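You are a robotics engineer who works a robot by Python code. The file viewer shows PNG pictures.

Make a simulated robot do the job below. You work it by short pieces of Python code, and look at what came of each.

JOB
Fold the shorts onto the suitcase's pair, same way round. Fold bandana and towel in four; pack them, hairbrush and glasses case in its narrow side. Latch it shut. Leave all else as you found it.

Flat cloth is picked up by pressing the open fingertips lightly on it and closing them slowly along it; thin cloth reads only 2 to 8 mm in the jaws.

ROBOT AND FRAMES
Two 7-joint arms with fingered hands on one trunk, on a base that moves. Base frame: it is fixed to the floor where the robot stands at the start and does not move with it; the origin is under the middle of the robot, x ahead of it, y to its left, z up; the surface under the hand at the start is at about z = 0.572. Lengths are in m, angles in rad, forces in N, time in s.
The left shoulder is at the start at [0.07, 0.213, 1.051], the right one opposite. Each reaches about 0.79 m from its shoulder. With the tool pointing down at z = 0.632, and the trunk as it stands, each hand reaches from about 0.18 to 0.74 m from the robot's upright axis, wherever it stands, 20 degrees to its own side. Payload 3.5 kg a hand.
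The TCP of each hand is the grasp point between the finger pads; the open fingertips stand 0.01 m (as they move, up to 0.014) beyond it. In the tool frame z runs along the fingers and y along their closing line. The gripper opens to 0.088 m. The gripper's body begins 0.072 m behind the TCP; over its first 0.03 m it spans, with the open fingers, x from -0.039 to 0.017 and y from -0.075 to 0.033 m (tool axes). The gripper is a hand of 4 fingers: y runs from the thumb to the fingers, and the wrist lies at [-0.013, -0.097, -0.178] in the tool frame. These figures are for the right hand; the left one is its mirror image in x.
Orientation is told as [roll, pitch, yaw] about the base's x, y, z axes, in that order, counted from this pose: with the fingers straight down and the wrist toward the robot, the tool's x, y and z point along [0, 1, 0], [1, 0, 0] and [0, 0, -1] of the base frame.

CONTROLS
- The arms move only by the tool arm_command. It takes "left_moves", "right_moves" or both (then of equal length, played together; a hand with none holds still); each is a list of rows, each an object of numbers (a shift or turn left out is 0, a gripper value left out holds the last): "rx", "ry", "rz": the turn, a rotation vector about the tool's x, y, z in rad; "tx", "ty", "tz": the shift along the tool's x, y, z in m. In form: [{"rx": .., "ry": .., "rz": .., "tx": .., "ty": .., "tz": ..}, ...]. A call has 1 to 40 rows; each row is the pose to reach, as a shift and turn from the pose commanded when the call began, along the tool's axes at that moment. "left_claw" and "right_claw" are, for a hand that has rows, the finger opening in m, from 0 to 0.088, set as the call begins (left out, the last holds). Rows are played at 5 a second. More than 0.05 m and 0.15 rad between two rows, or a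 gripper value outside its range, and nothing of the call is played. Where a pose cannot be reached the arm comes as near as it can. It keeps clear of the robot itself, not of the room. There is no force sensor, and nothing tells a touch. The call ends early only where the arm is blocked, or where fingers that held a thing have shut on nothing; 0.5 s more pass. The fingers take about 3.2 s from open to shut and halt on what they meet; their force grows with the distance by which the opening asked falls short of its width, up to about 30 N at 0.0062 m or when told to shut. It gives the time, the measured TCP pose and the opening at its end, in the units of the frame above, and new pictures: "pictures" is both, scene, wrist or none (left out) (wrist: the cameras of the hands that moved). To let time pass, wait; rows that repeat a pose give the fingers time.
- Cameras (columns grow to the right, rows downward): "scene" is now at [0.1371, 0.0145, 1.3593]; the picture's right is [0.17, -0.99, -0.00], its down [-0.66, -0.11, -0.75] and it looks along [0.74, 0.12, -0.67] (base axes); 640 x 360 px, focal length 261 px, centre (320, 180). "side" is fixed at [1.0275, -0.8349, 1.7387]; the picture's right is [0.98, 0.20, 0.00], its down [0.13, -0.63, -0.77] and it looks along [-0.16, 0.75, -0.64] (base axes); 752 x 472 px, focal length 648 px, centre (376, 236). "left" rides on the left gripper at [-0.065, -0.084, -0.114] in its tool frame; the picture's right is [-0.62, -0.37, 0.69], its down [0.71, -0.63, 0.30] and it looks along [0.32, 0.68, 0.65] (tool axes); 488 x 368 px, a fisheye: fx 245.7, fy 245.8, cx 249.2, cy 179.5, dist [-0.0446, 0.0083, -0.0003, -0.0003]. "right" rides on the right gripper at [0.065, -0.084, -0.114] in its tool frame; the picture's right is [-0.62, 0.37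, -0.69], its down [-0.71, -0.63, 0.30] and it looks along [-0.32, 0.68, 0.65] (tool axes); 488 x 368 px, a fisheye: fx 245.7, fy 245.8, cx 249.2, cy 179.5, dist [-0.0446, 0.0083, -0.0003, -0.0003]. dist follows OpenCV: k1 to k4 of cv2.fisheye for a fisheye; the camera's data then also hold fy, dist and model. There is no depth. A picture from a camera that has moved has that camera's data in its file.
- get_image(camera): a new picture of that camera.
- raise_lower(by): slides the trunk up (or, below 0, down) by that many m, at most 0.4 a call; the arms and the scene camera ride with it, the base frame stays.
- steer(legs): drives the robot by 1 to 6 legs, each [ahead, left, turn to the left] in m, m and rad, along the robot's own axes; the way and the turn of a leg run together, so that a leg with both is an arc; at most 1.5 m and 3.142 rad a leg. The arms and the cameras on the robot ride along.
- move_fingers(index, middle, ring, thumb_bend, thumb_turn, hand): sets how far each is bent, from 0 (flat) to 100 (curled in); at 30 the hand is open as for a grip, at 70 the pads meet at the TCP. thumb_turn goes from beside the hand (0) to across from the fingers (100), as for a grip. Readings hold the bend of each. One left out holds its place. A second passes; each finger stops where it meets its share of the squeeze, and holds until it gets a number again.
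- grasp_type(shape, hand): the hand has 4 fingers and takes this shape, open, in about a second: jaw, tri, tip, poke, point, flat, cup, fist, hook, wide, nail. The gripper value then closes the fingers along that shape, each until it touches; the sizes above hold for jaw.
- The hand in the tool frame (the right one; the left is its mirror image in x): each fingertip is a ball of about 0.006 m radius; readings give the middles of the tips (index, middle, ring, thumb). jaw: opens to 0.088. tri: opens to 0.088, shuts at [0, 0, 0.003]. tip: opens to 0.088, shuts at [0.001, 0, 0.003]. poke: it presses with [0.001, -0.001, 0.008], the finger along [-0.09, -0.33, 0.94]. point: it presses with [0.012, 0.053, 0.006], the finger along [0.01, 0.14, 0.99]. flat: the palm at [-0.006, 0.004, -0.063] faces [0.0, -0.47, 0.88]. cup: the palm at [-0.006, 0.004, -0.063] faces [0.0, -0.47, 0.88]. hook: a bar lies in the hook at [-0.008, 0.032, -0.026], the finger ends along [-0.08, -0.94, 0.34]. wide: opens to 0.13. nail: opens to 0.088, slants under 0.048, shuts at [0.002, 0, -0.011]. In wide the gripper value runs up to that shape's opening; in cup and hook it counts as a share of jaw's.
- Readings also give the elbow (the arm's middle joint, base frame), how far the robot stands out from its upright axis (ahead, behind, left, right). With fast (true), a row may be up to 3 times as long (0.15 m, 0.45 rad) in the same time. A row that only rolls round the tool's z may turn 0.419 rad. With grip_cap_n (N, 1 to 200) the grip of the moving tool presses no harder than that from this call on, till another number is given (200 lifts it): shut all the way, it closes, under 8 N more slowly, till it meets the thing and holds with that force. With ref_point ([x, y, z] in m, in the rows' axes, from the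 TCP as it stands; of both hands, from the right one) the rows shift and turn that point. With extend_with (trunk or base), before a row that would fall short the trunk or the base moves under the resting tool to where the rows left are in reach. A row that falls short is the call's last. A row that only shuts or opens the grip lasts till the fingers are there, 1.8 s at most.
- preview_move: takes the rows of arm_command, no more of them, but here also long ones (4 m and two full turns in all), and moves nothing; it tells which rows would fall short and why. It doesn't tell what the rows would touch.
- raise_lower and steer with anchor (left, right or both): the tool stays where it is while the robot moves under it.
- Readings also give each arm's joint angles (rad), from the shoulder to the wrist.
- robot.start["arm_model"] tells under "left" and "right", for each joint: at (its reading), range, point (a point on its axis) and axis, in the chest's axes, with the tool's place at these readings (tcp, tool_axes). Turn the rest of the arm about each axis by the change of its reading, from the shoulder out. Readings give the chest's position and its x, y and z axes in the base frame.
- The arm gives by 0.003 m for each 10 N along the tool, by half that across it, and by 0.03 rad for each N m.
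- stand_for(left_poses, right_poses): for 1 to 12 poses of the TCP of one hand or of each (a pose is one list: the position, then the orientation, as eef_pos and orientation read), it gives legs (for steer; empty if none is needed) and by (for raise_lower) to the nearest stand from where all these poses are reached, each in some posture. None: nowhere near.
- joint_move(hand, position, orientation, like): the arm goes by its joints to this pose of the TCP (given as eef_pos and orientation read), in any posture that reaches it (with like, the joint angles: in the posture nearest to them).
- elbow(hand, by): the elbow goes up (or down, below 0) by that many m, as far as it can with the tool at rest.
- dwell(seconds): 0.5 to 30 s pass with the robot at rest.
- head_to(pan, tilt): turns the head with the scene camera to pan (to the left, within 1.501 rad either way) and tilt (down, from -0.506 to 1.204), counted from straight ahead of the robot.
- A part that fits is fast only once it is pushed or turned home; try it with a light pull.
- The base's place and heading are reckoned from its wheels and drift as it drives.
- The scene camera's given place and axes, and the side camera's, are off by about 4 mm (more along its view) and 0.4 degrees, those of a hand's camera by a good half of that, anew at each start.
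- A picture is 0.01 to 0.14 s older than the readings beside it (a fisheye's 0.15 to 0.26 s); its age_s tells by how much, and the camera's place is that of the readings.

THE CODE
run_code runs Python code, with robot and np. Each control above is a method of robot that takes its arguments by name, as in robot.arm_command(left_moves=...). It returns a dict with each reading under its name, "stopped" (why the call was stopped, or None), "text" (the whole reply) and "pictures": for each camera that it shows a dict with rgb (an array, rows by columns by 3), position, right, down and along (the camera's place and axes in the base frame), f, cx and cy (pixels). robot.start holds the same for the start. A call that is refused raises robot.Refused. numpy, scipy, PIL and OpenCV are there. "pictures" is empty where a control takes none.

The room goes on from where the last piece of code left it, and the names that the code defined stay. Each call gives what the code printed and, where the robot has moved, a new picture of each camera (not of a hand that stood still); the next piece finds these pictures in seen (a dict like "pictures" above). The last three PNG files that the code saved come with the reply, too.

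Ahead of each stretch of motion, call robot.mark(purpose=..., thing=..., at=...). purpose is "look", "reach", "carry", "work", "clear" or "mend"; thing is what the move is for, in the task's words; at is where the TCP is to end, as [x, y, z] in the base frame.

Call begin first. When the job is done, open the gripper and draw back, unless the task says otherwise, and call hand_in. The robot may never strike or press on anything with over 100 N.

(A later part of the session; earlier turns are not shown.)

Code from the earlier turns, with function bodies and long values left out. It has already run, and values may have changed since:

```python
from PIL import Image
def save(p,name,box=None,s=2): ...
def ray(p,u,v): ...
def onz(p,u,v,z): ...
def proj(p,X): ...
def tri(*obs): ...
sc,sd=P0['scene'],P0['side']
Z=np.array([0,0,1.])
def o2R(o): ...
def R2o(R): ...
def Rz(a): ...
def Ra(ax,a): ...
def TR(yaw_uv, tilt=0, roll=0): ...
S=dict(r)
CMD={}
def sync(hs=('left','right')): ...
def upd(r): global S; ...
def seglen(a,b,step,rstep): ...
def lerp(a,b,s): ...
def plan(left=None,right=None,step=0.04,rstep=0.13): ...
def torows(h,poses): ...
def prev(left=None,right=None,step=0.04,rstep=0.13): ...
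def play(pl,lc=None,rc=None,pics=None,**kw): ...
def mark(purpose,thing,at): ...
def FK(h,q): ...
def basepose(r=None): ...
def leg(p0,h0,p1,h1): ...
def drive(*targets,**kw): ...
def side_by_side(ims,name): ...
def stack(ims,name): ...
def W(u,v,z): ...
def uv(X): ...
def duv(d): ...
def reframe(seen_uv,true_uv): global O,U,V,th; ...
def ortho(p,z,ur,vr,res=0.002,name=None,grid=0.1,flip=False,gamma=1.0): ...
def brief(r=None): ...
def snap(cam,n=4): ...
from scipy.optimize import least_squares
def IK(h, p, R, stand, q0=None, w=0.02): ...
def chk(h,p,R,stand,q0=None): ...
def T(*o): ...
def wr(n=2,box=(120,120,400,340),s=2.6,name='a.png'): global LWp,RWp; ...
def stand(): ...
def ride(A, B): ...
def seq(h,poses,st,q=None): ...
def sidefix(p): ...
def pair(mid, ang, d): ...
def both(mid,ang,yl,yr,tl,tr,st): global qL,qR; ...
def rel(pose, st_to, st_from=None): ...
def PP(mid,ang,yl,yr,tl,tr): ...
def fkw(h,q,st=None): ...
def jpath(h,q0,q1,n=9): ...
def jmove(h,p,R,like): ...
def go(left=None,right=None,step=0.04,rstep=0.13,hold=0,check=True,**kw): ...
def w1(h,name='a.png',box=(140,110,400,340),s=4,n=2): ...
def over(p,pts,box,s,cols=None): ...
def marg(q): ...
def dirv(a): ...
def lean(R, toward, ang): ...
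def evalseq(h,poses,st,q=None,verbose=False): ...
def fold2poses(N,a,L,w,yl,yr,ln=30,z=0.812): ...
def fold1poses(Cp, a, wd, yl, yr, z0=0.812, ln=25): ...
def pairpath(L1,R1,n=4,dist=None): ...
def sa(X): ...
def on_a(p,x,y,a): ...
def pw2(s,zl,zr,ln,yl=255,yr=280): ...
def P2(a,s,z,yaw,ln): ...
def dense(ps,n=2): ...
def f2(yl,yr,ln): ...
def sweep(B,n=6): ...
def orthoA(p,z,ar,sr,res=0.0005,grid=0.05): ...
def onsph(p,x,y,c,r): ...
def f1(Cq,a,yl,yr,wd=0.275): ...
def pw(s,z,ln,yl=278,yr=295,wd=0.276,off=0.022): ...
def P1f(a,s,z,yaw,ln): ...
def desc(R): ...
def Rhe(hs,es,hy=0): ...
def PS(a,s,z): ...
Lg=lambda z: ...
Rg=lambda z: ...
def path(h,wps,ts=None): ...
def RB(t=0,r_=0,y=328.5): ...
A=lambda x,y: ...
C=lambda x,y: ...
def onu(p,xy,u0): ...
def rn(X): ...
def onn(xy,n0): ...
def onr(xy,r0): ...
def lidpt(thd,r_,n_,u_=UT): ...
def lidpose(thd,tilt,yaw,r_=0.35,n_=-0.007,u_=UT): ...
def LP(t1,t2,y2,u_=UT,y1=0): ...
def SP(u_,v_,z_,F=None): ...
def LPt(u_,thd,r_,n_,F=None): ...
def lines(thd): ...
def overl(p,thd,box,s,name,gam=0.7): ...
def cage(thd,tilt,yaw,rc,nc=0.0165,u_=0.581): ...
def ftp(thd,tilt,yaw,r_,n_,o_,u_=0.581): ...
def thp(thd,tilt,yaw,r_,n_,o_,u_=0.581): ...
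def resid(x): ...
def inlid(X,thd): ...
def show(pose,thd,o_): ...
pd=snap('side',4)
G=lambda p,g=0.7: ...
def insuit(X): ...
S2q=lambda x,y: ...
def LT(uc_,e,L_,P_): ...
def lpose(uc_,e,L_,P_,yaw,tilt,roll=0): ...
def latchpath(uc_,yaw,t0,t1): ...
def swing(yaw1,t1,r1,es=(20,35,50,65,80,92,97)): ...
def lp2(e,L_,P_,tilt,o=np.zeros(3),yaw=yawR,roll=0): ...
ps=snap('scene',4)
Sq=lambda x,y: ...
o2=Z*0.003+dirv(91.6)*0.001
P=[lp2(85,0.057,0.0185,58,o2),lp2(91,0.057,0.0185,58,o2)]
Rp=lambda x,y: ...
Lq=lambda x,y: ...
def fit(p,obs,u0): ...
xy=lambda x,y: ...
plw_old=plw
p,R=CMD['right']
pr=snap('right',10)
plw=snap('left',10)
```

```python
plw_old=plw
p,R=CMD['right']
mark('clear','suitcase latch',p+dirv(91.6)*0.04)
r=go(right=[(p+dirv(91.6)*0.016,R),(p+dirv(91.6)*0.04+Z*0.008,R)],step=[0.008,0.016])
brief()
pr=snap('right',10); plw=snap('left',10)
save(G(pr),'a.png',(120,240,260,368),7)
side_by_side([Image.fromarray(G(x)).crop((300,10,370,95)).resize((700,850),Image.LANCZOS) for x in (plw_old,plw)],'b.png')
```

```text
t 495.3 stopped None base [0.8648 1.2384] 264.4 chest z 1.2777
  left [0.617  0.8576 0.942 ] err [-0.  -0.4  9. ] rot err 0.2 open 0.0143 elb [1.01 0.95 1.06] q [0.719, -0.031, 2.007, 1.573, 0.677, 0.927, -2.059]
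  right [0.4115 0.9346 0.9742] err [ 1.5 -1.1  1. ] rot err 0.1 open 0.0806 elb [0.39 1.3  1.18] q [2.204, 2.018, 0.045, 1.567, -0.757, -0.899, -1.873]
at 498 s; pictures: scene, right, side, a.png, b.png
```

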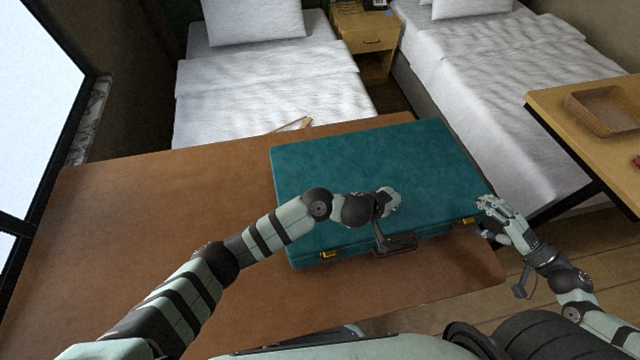

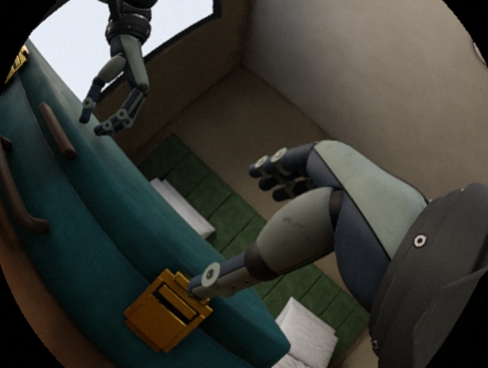

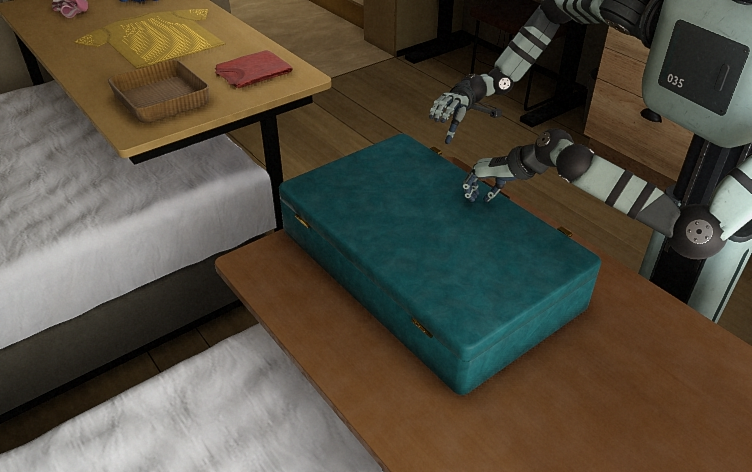

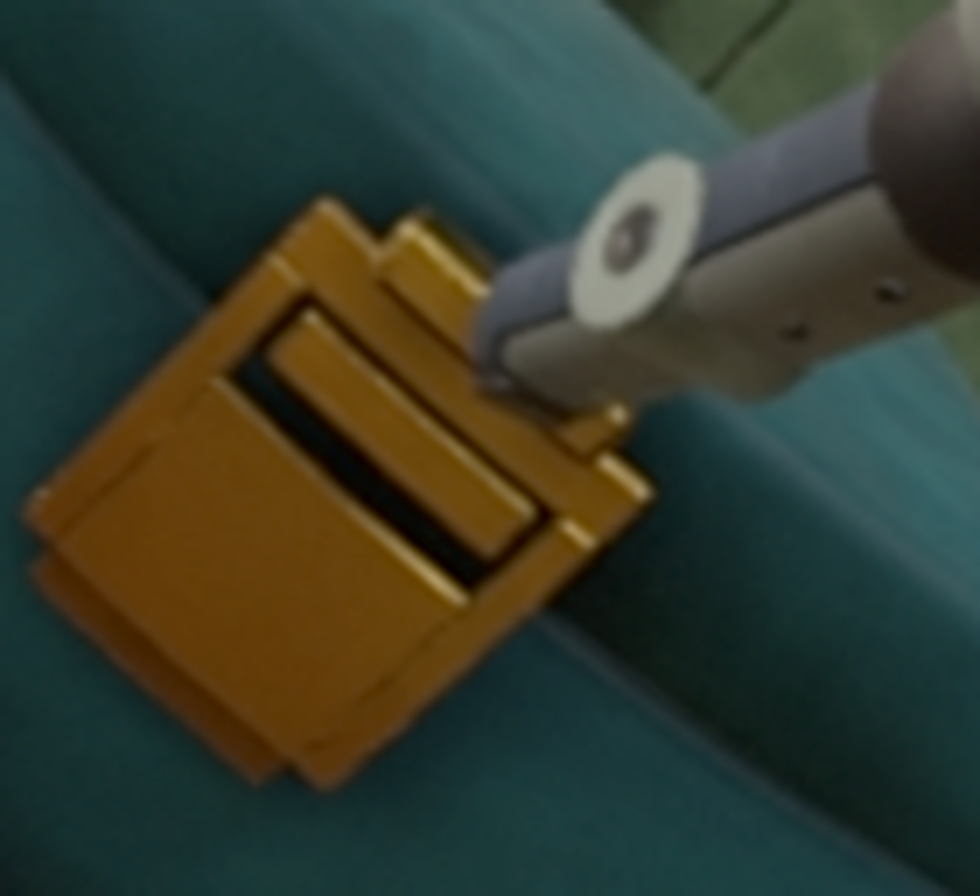

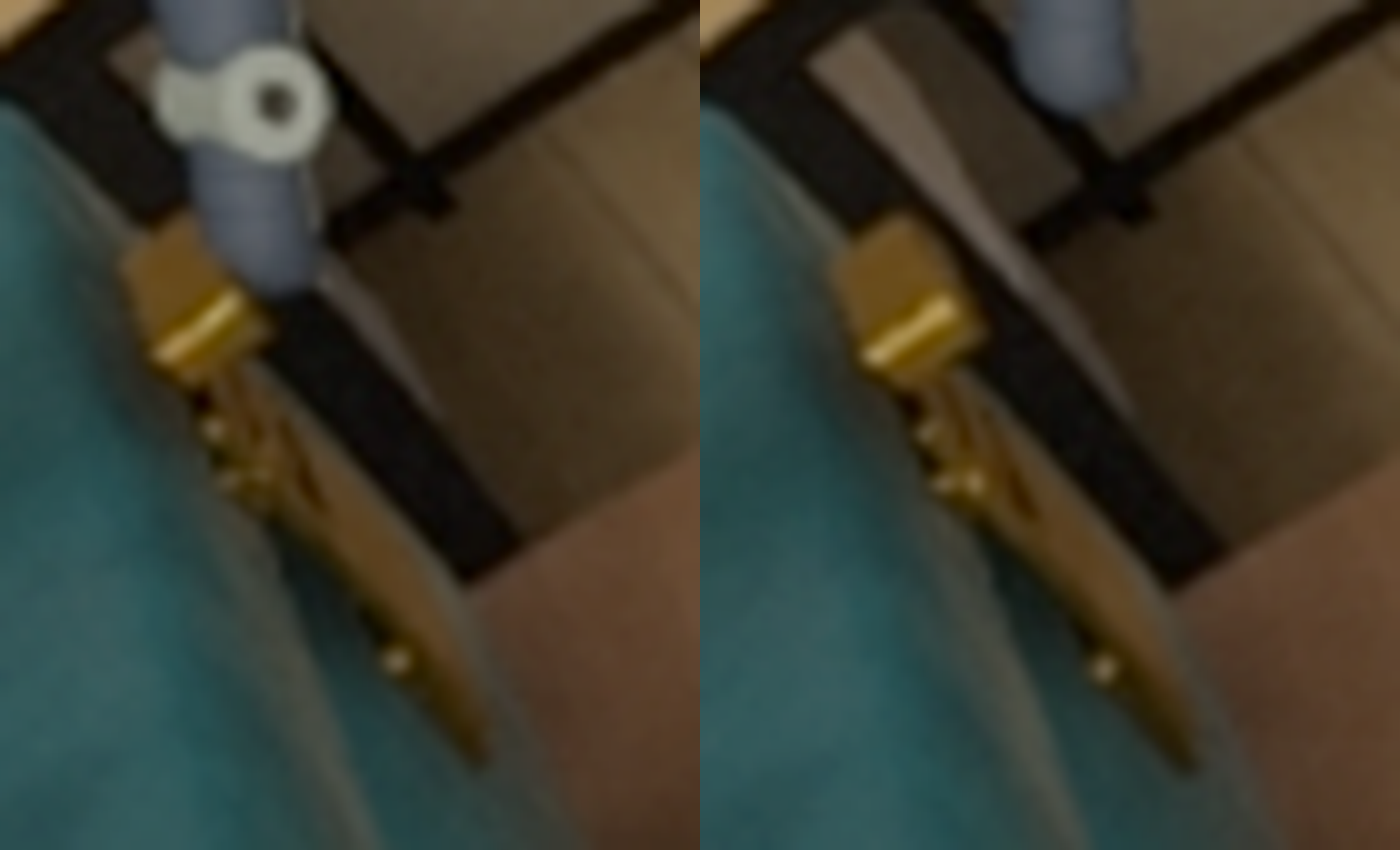

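```python
Rp=lambda x,y:(pr,120+x/7-0.5,240+y/7-0.5); Lq=lambda x,y:(plw,300+(x-700)/10-0.5,10+y/10-0.5)
for n,o in dict(top_p=(Rp(326,200),Lq(926,432)),bot_p=(Rp(26,515),Lq(1190,763)),lip=(Rp(402,226),Lq(945,300)),rodjoint=(Rp(274,258),Lq(973,482))).items():
    X,e=tri(*o); print(n,insuit(X).round(4),np.round(e,4))
save(G(plw),'b.png',(305,25,360,92),14)
```

```text
top_p [0.4097 0.9258 0.9132] [0.0009 0.0009]
bot_p [0.4095 0.9229 0.8553] [0.0014 0.0014]
lip [0.4018 0.9374 0.9207] [0.0002 0.0002]
rodjoint [0.4094 0.9258 0.9043] [0.0009 0.0009]
at 498 s; pictures: b.png
```

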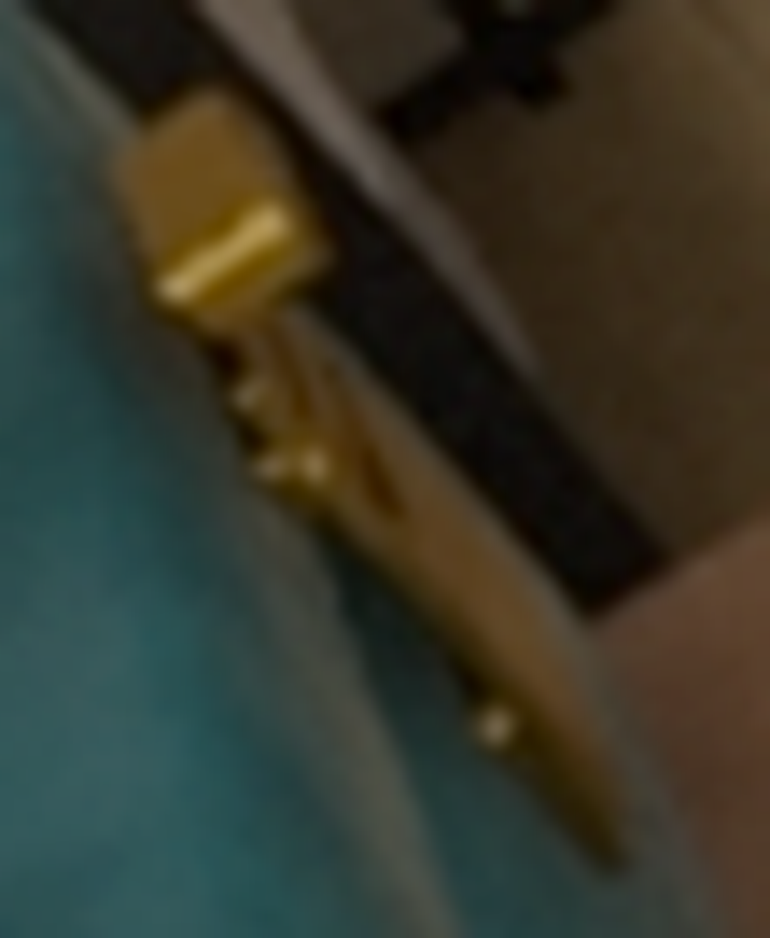

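```python
p,R=CMD['right']
Lw=[(W(0.62,0.86,0.975),TR(208,12,0)),(W(0.74,0.88,1.02),TR(215,18,0)),(W(0.93,0.89,1.03),TR(225,20,0))]
Rw=[(p+dirv(91.6)*0.015+Z*0.015,R),(W(0.37,0.97,1.02),TR(288,50)),(W(0.33,0.99,1.05),TR(282,42))]
mark('clear','suitcase',Lw[-1][0])
r=go(left=Lw,right=Rw,step=[0.02,0.035,0.035],lc=0.088,hold=0)
brief()
ps=snap('scene',6); pd=snap('side',4)
save(G(ps,0.8),'a.png',(250,100,530,300),4.5); save(pd,'b.png',None,1.6)
```

```text
Traceback (most recent call last):
  File "code242", line 5, in <module>
    r=go(left=Lw,right=Rw,step=[0.02,0.035,0.035],lc=0.088,hold=0)
  File "code69", line 7, in go
    if 'fall short' in t: raise RuntimeError(t.split('\nleft fingertips')[0].split('\nright fingertips')[0])
                          ^^^^^^^^^^^^^^^^^^^^^^^^^^^^^^^^^^^^^^^^^^^^^^^^^^^^^^^^^^^^^^^^^^^^^^^^^^^^^^^^^^
RuntimeError: left hand would fall short: row 11, 12, 13 (row 11: joint 4 at its end (1 is at the shoulder); short by 0.033 m and 0.035 rad; the last pose is in reach with the trunk moved by -0.3 m; with extend_with the robot looks for a place from which the rows are in reach)
at 499 s; pictures: scene, side
```

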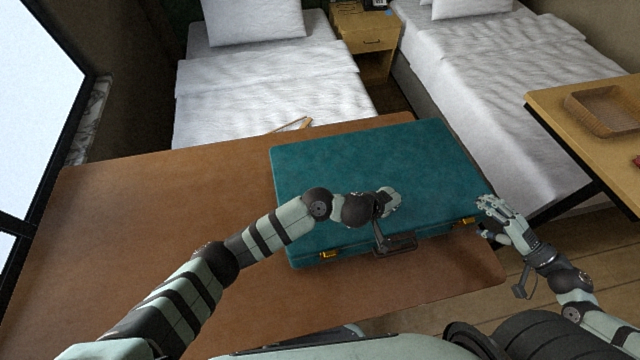

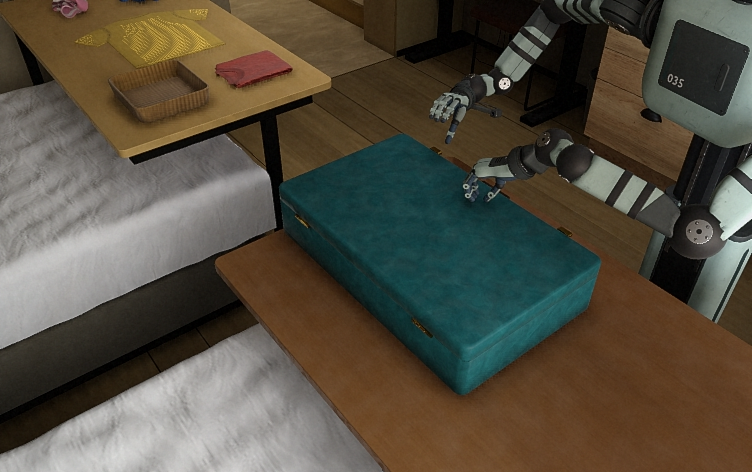

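```python
Lw=[(W(0.62,0.86,0.975),TR(208,12,0)),(W(0.76,0.84,1.01),TR(208,15,0)),(W(1.02,0.82,1.02),TR(208,18,0))]
mark('clear','suitcase',Lw[-1][0])
r=go(left=Lw,right=Rw,step=[0.02,0.035,0.038],lc=0.088)
brief()
ps=snap('scene',6); pd=snap('side',4)
save(G(ps,0.8),'a.png',(250,100,530,300),4.5); save(pd,'b.png',None,1.6)
```

```text
t 503.4 stopped None base [0.8648 1.2386] 264.4 chest z 1.2777
  left [1.0201 0.8206 1.0204] err [0.1 0.6 0.4] rot err 0.2 open 0.0831 elb [1.35 1.07 1.25] q [0.735, 1.47, 2.121, 2.246, 0.476, -0.061, -1.908]
  right [0.3322 0.9902 1.0501] err [2.2 0.2 0.1] rot err 0.2 open 0.0809 elb [0.4  1.35 1.31] q [1.218, 2.129, 0.986, 1.831, -0.646, -0.656, -1.747]
at 505 s; pictures: scene, right, left, side, a.png, b.png
```

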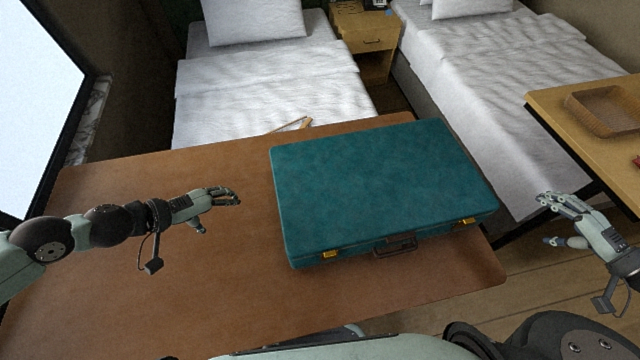

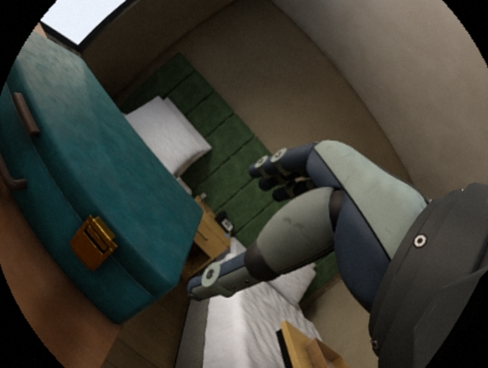

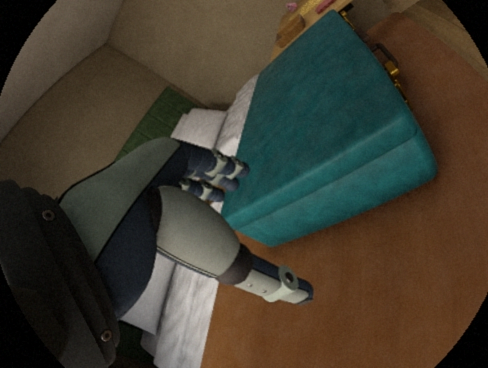

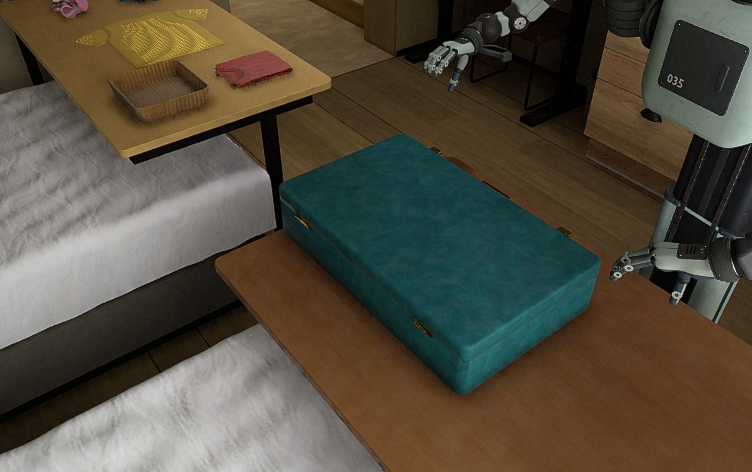

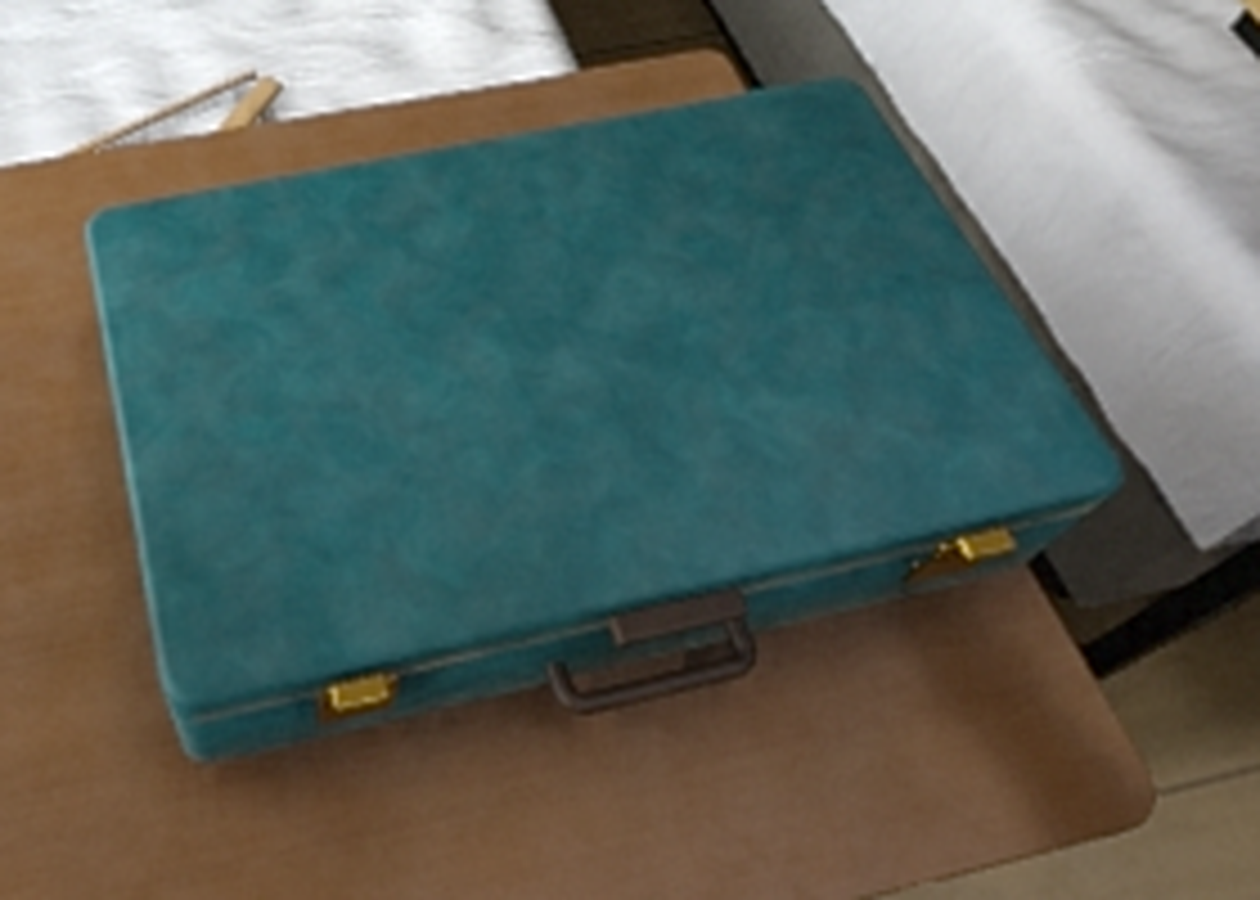

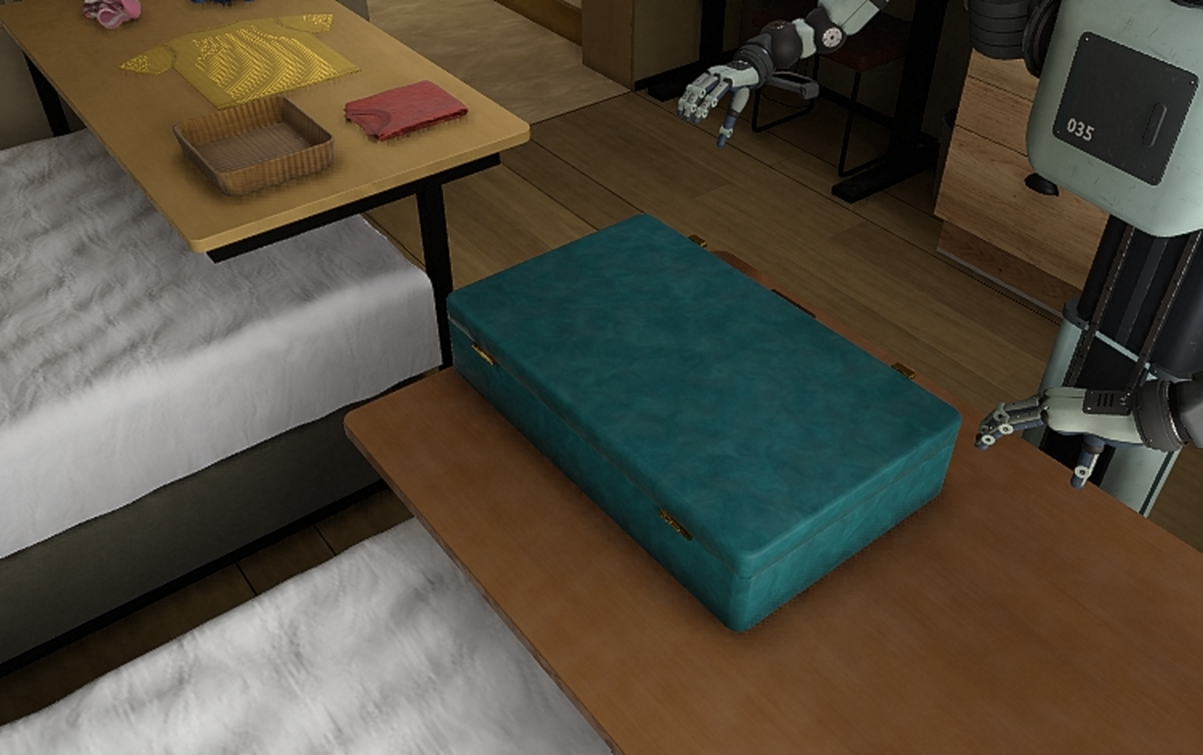

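```python
s0=robot.start['pictures']['side']['rgb'] if 'side' in robot.start.get('pictures',{}) else sd['rgb']
side_by_side([Image.fromarray(s0),Image.fromarray(pd['rgb'])],'a.png')
pr=snap('right',8); save(G(pr),'b.png',(50,195,140,290),9)
```

```text
at 508 s; pictures: a.png, b.png
```

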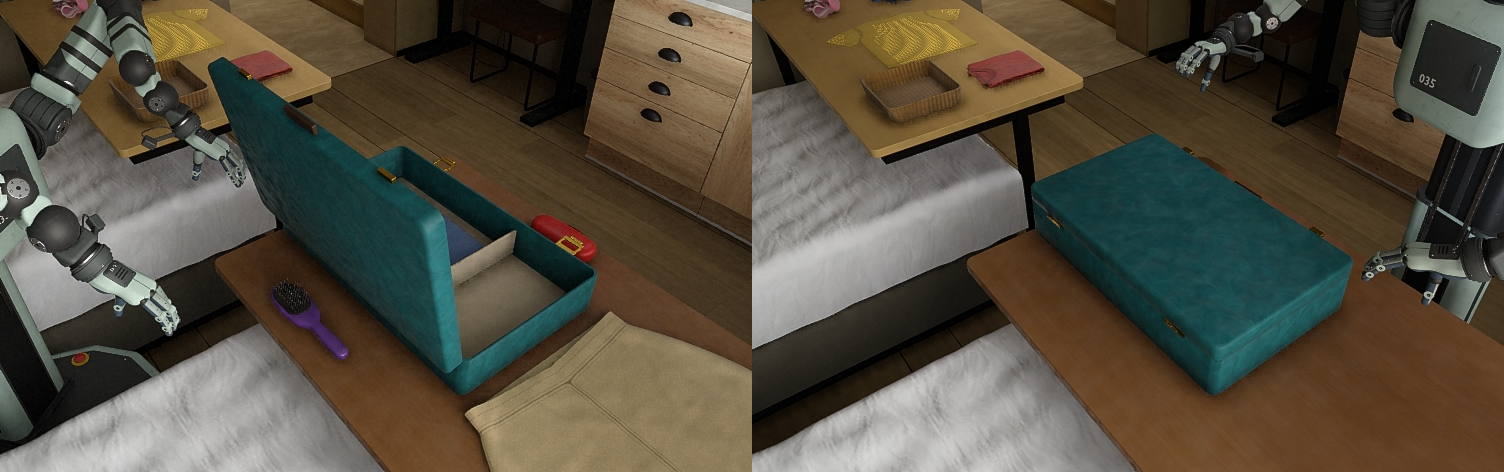

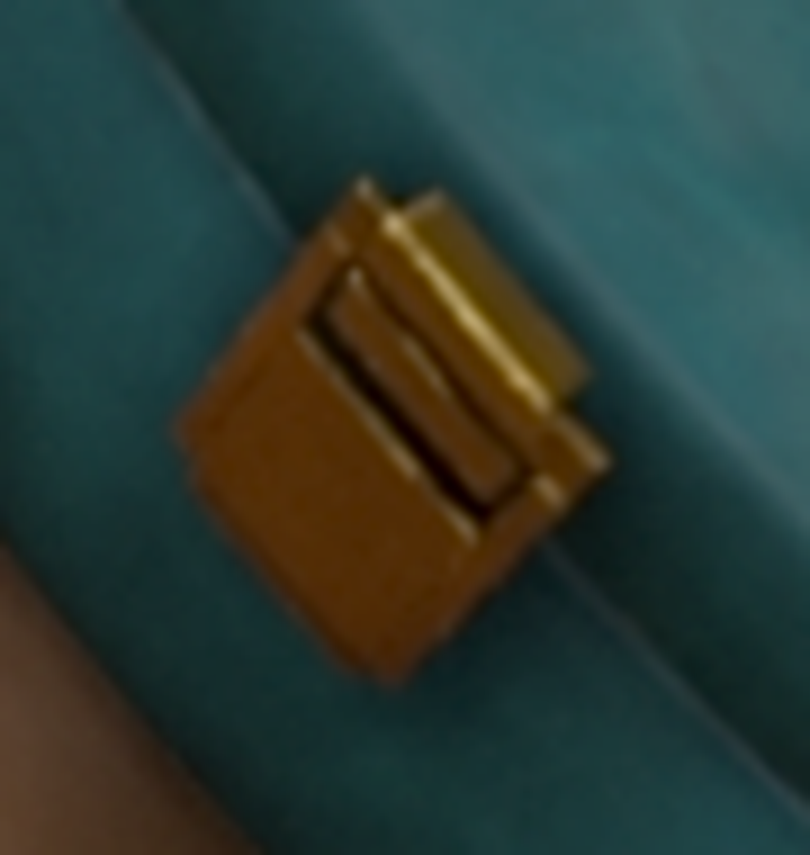

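Request:
hand_in()

```text
Handed in.
```

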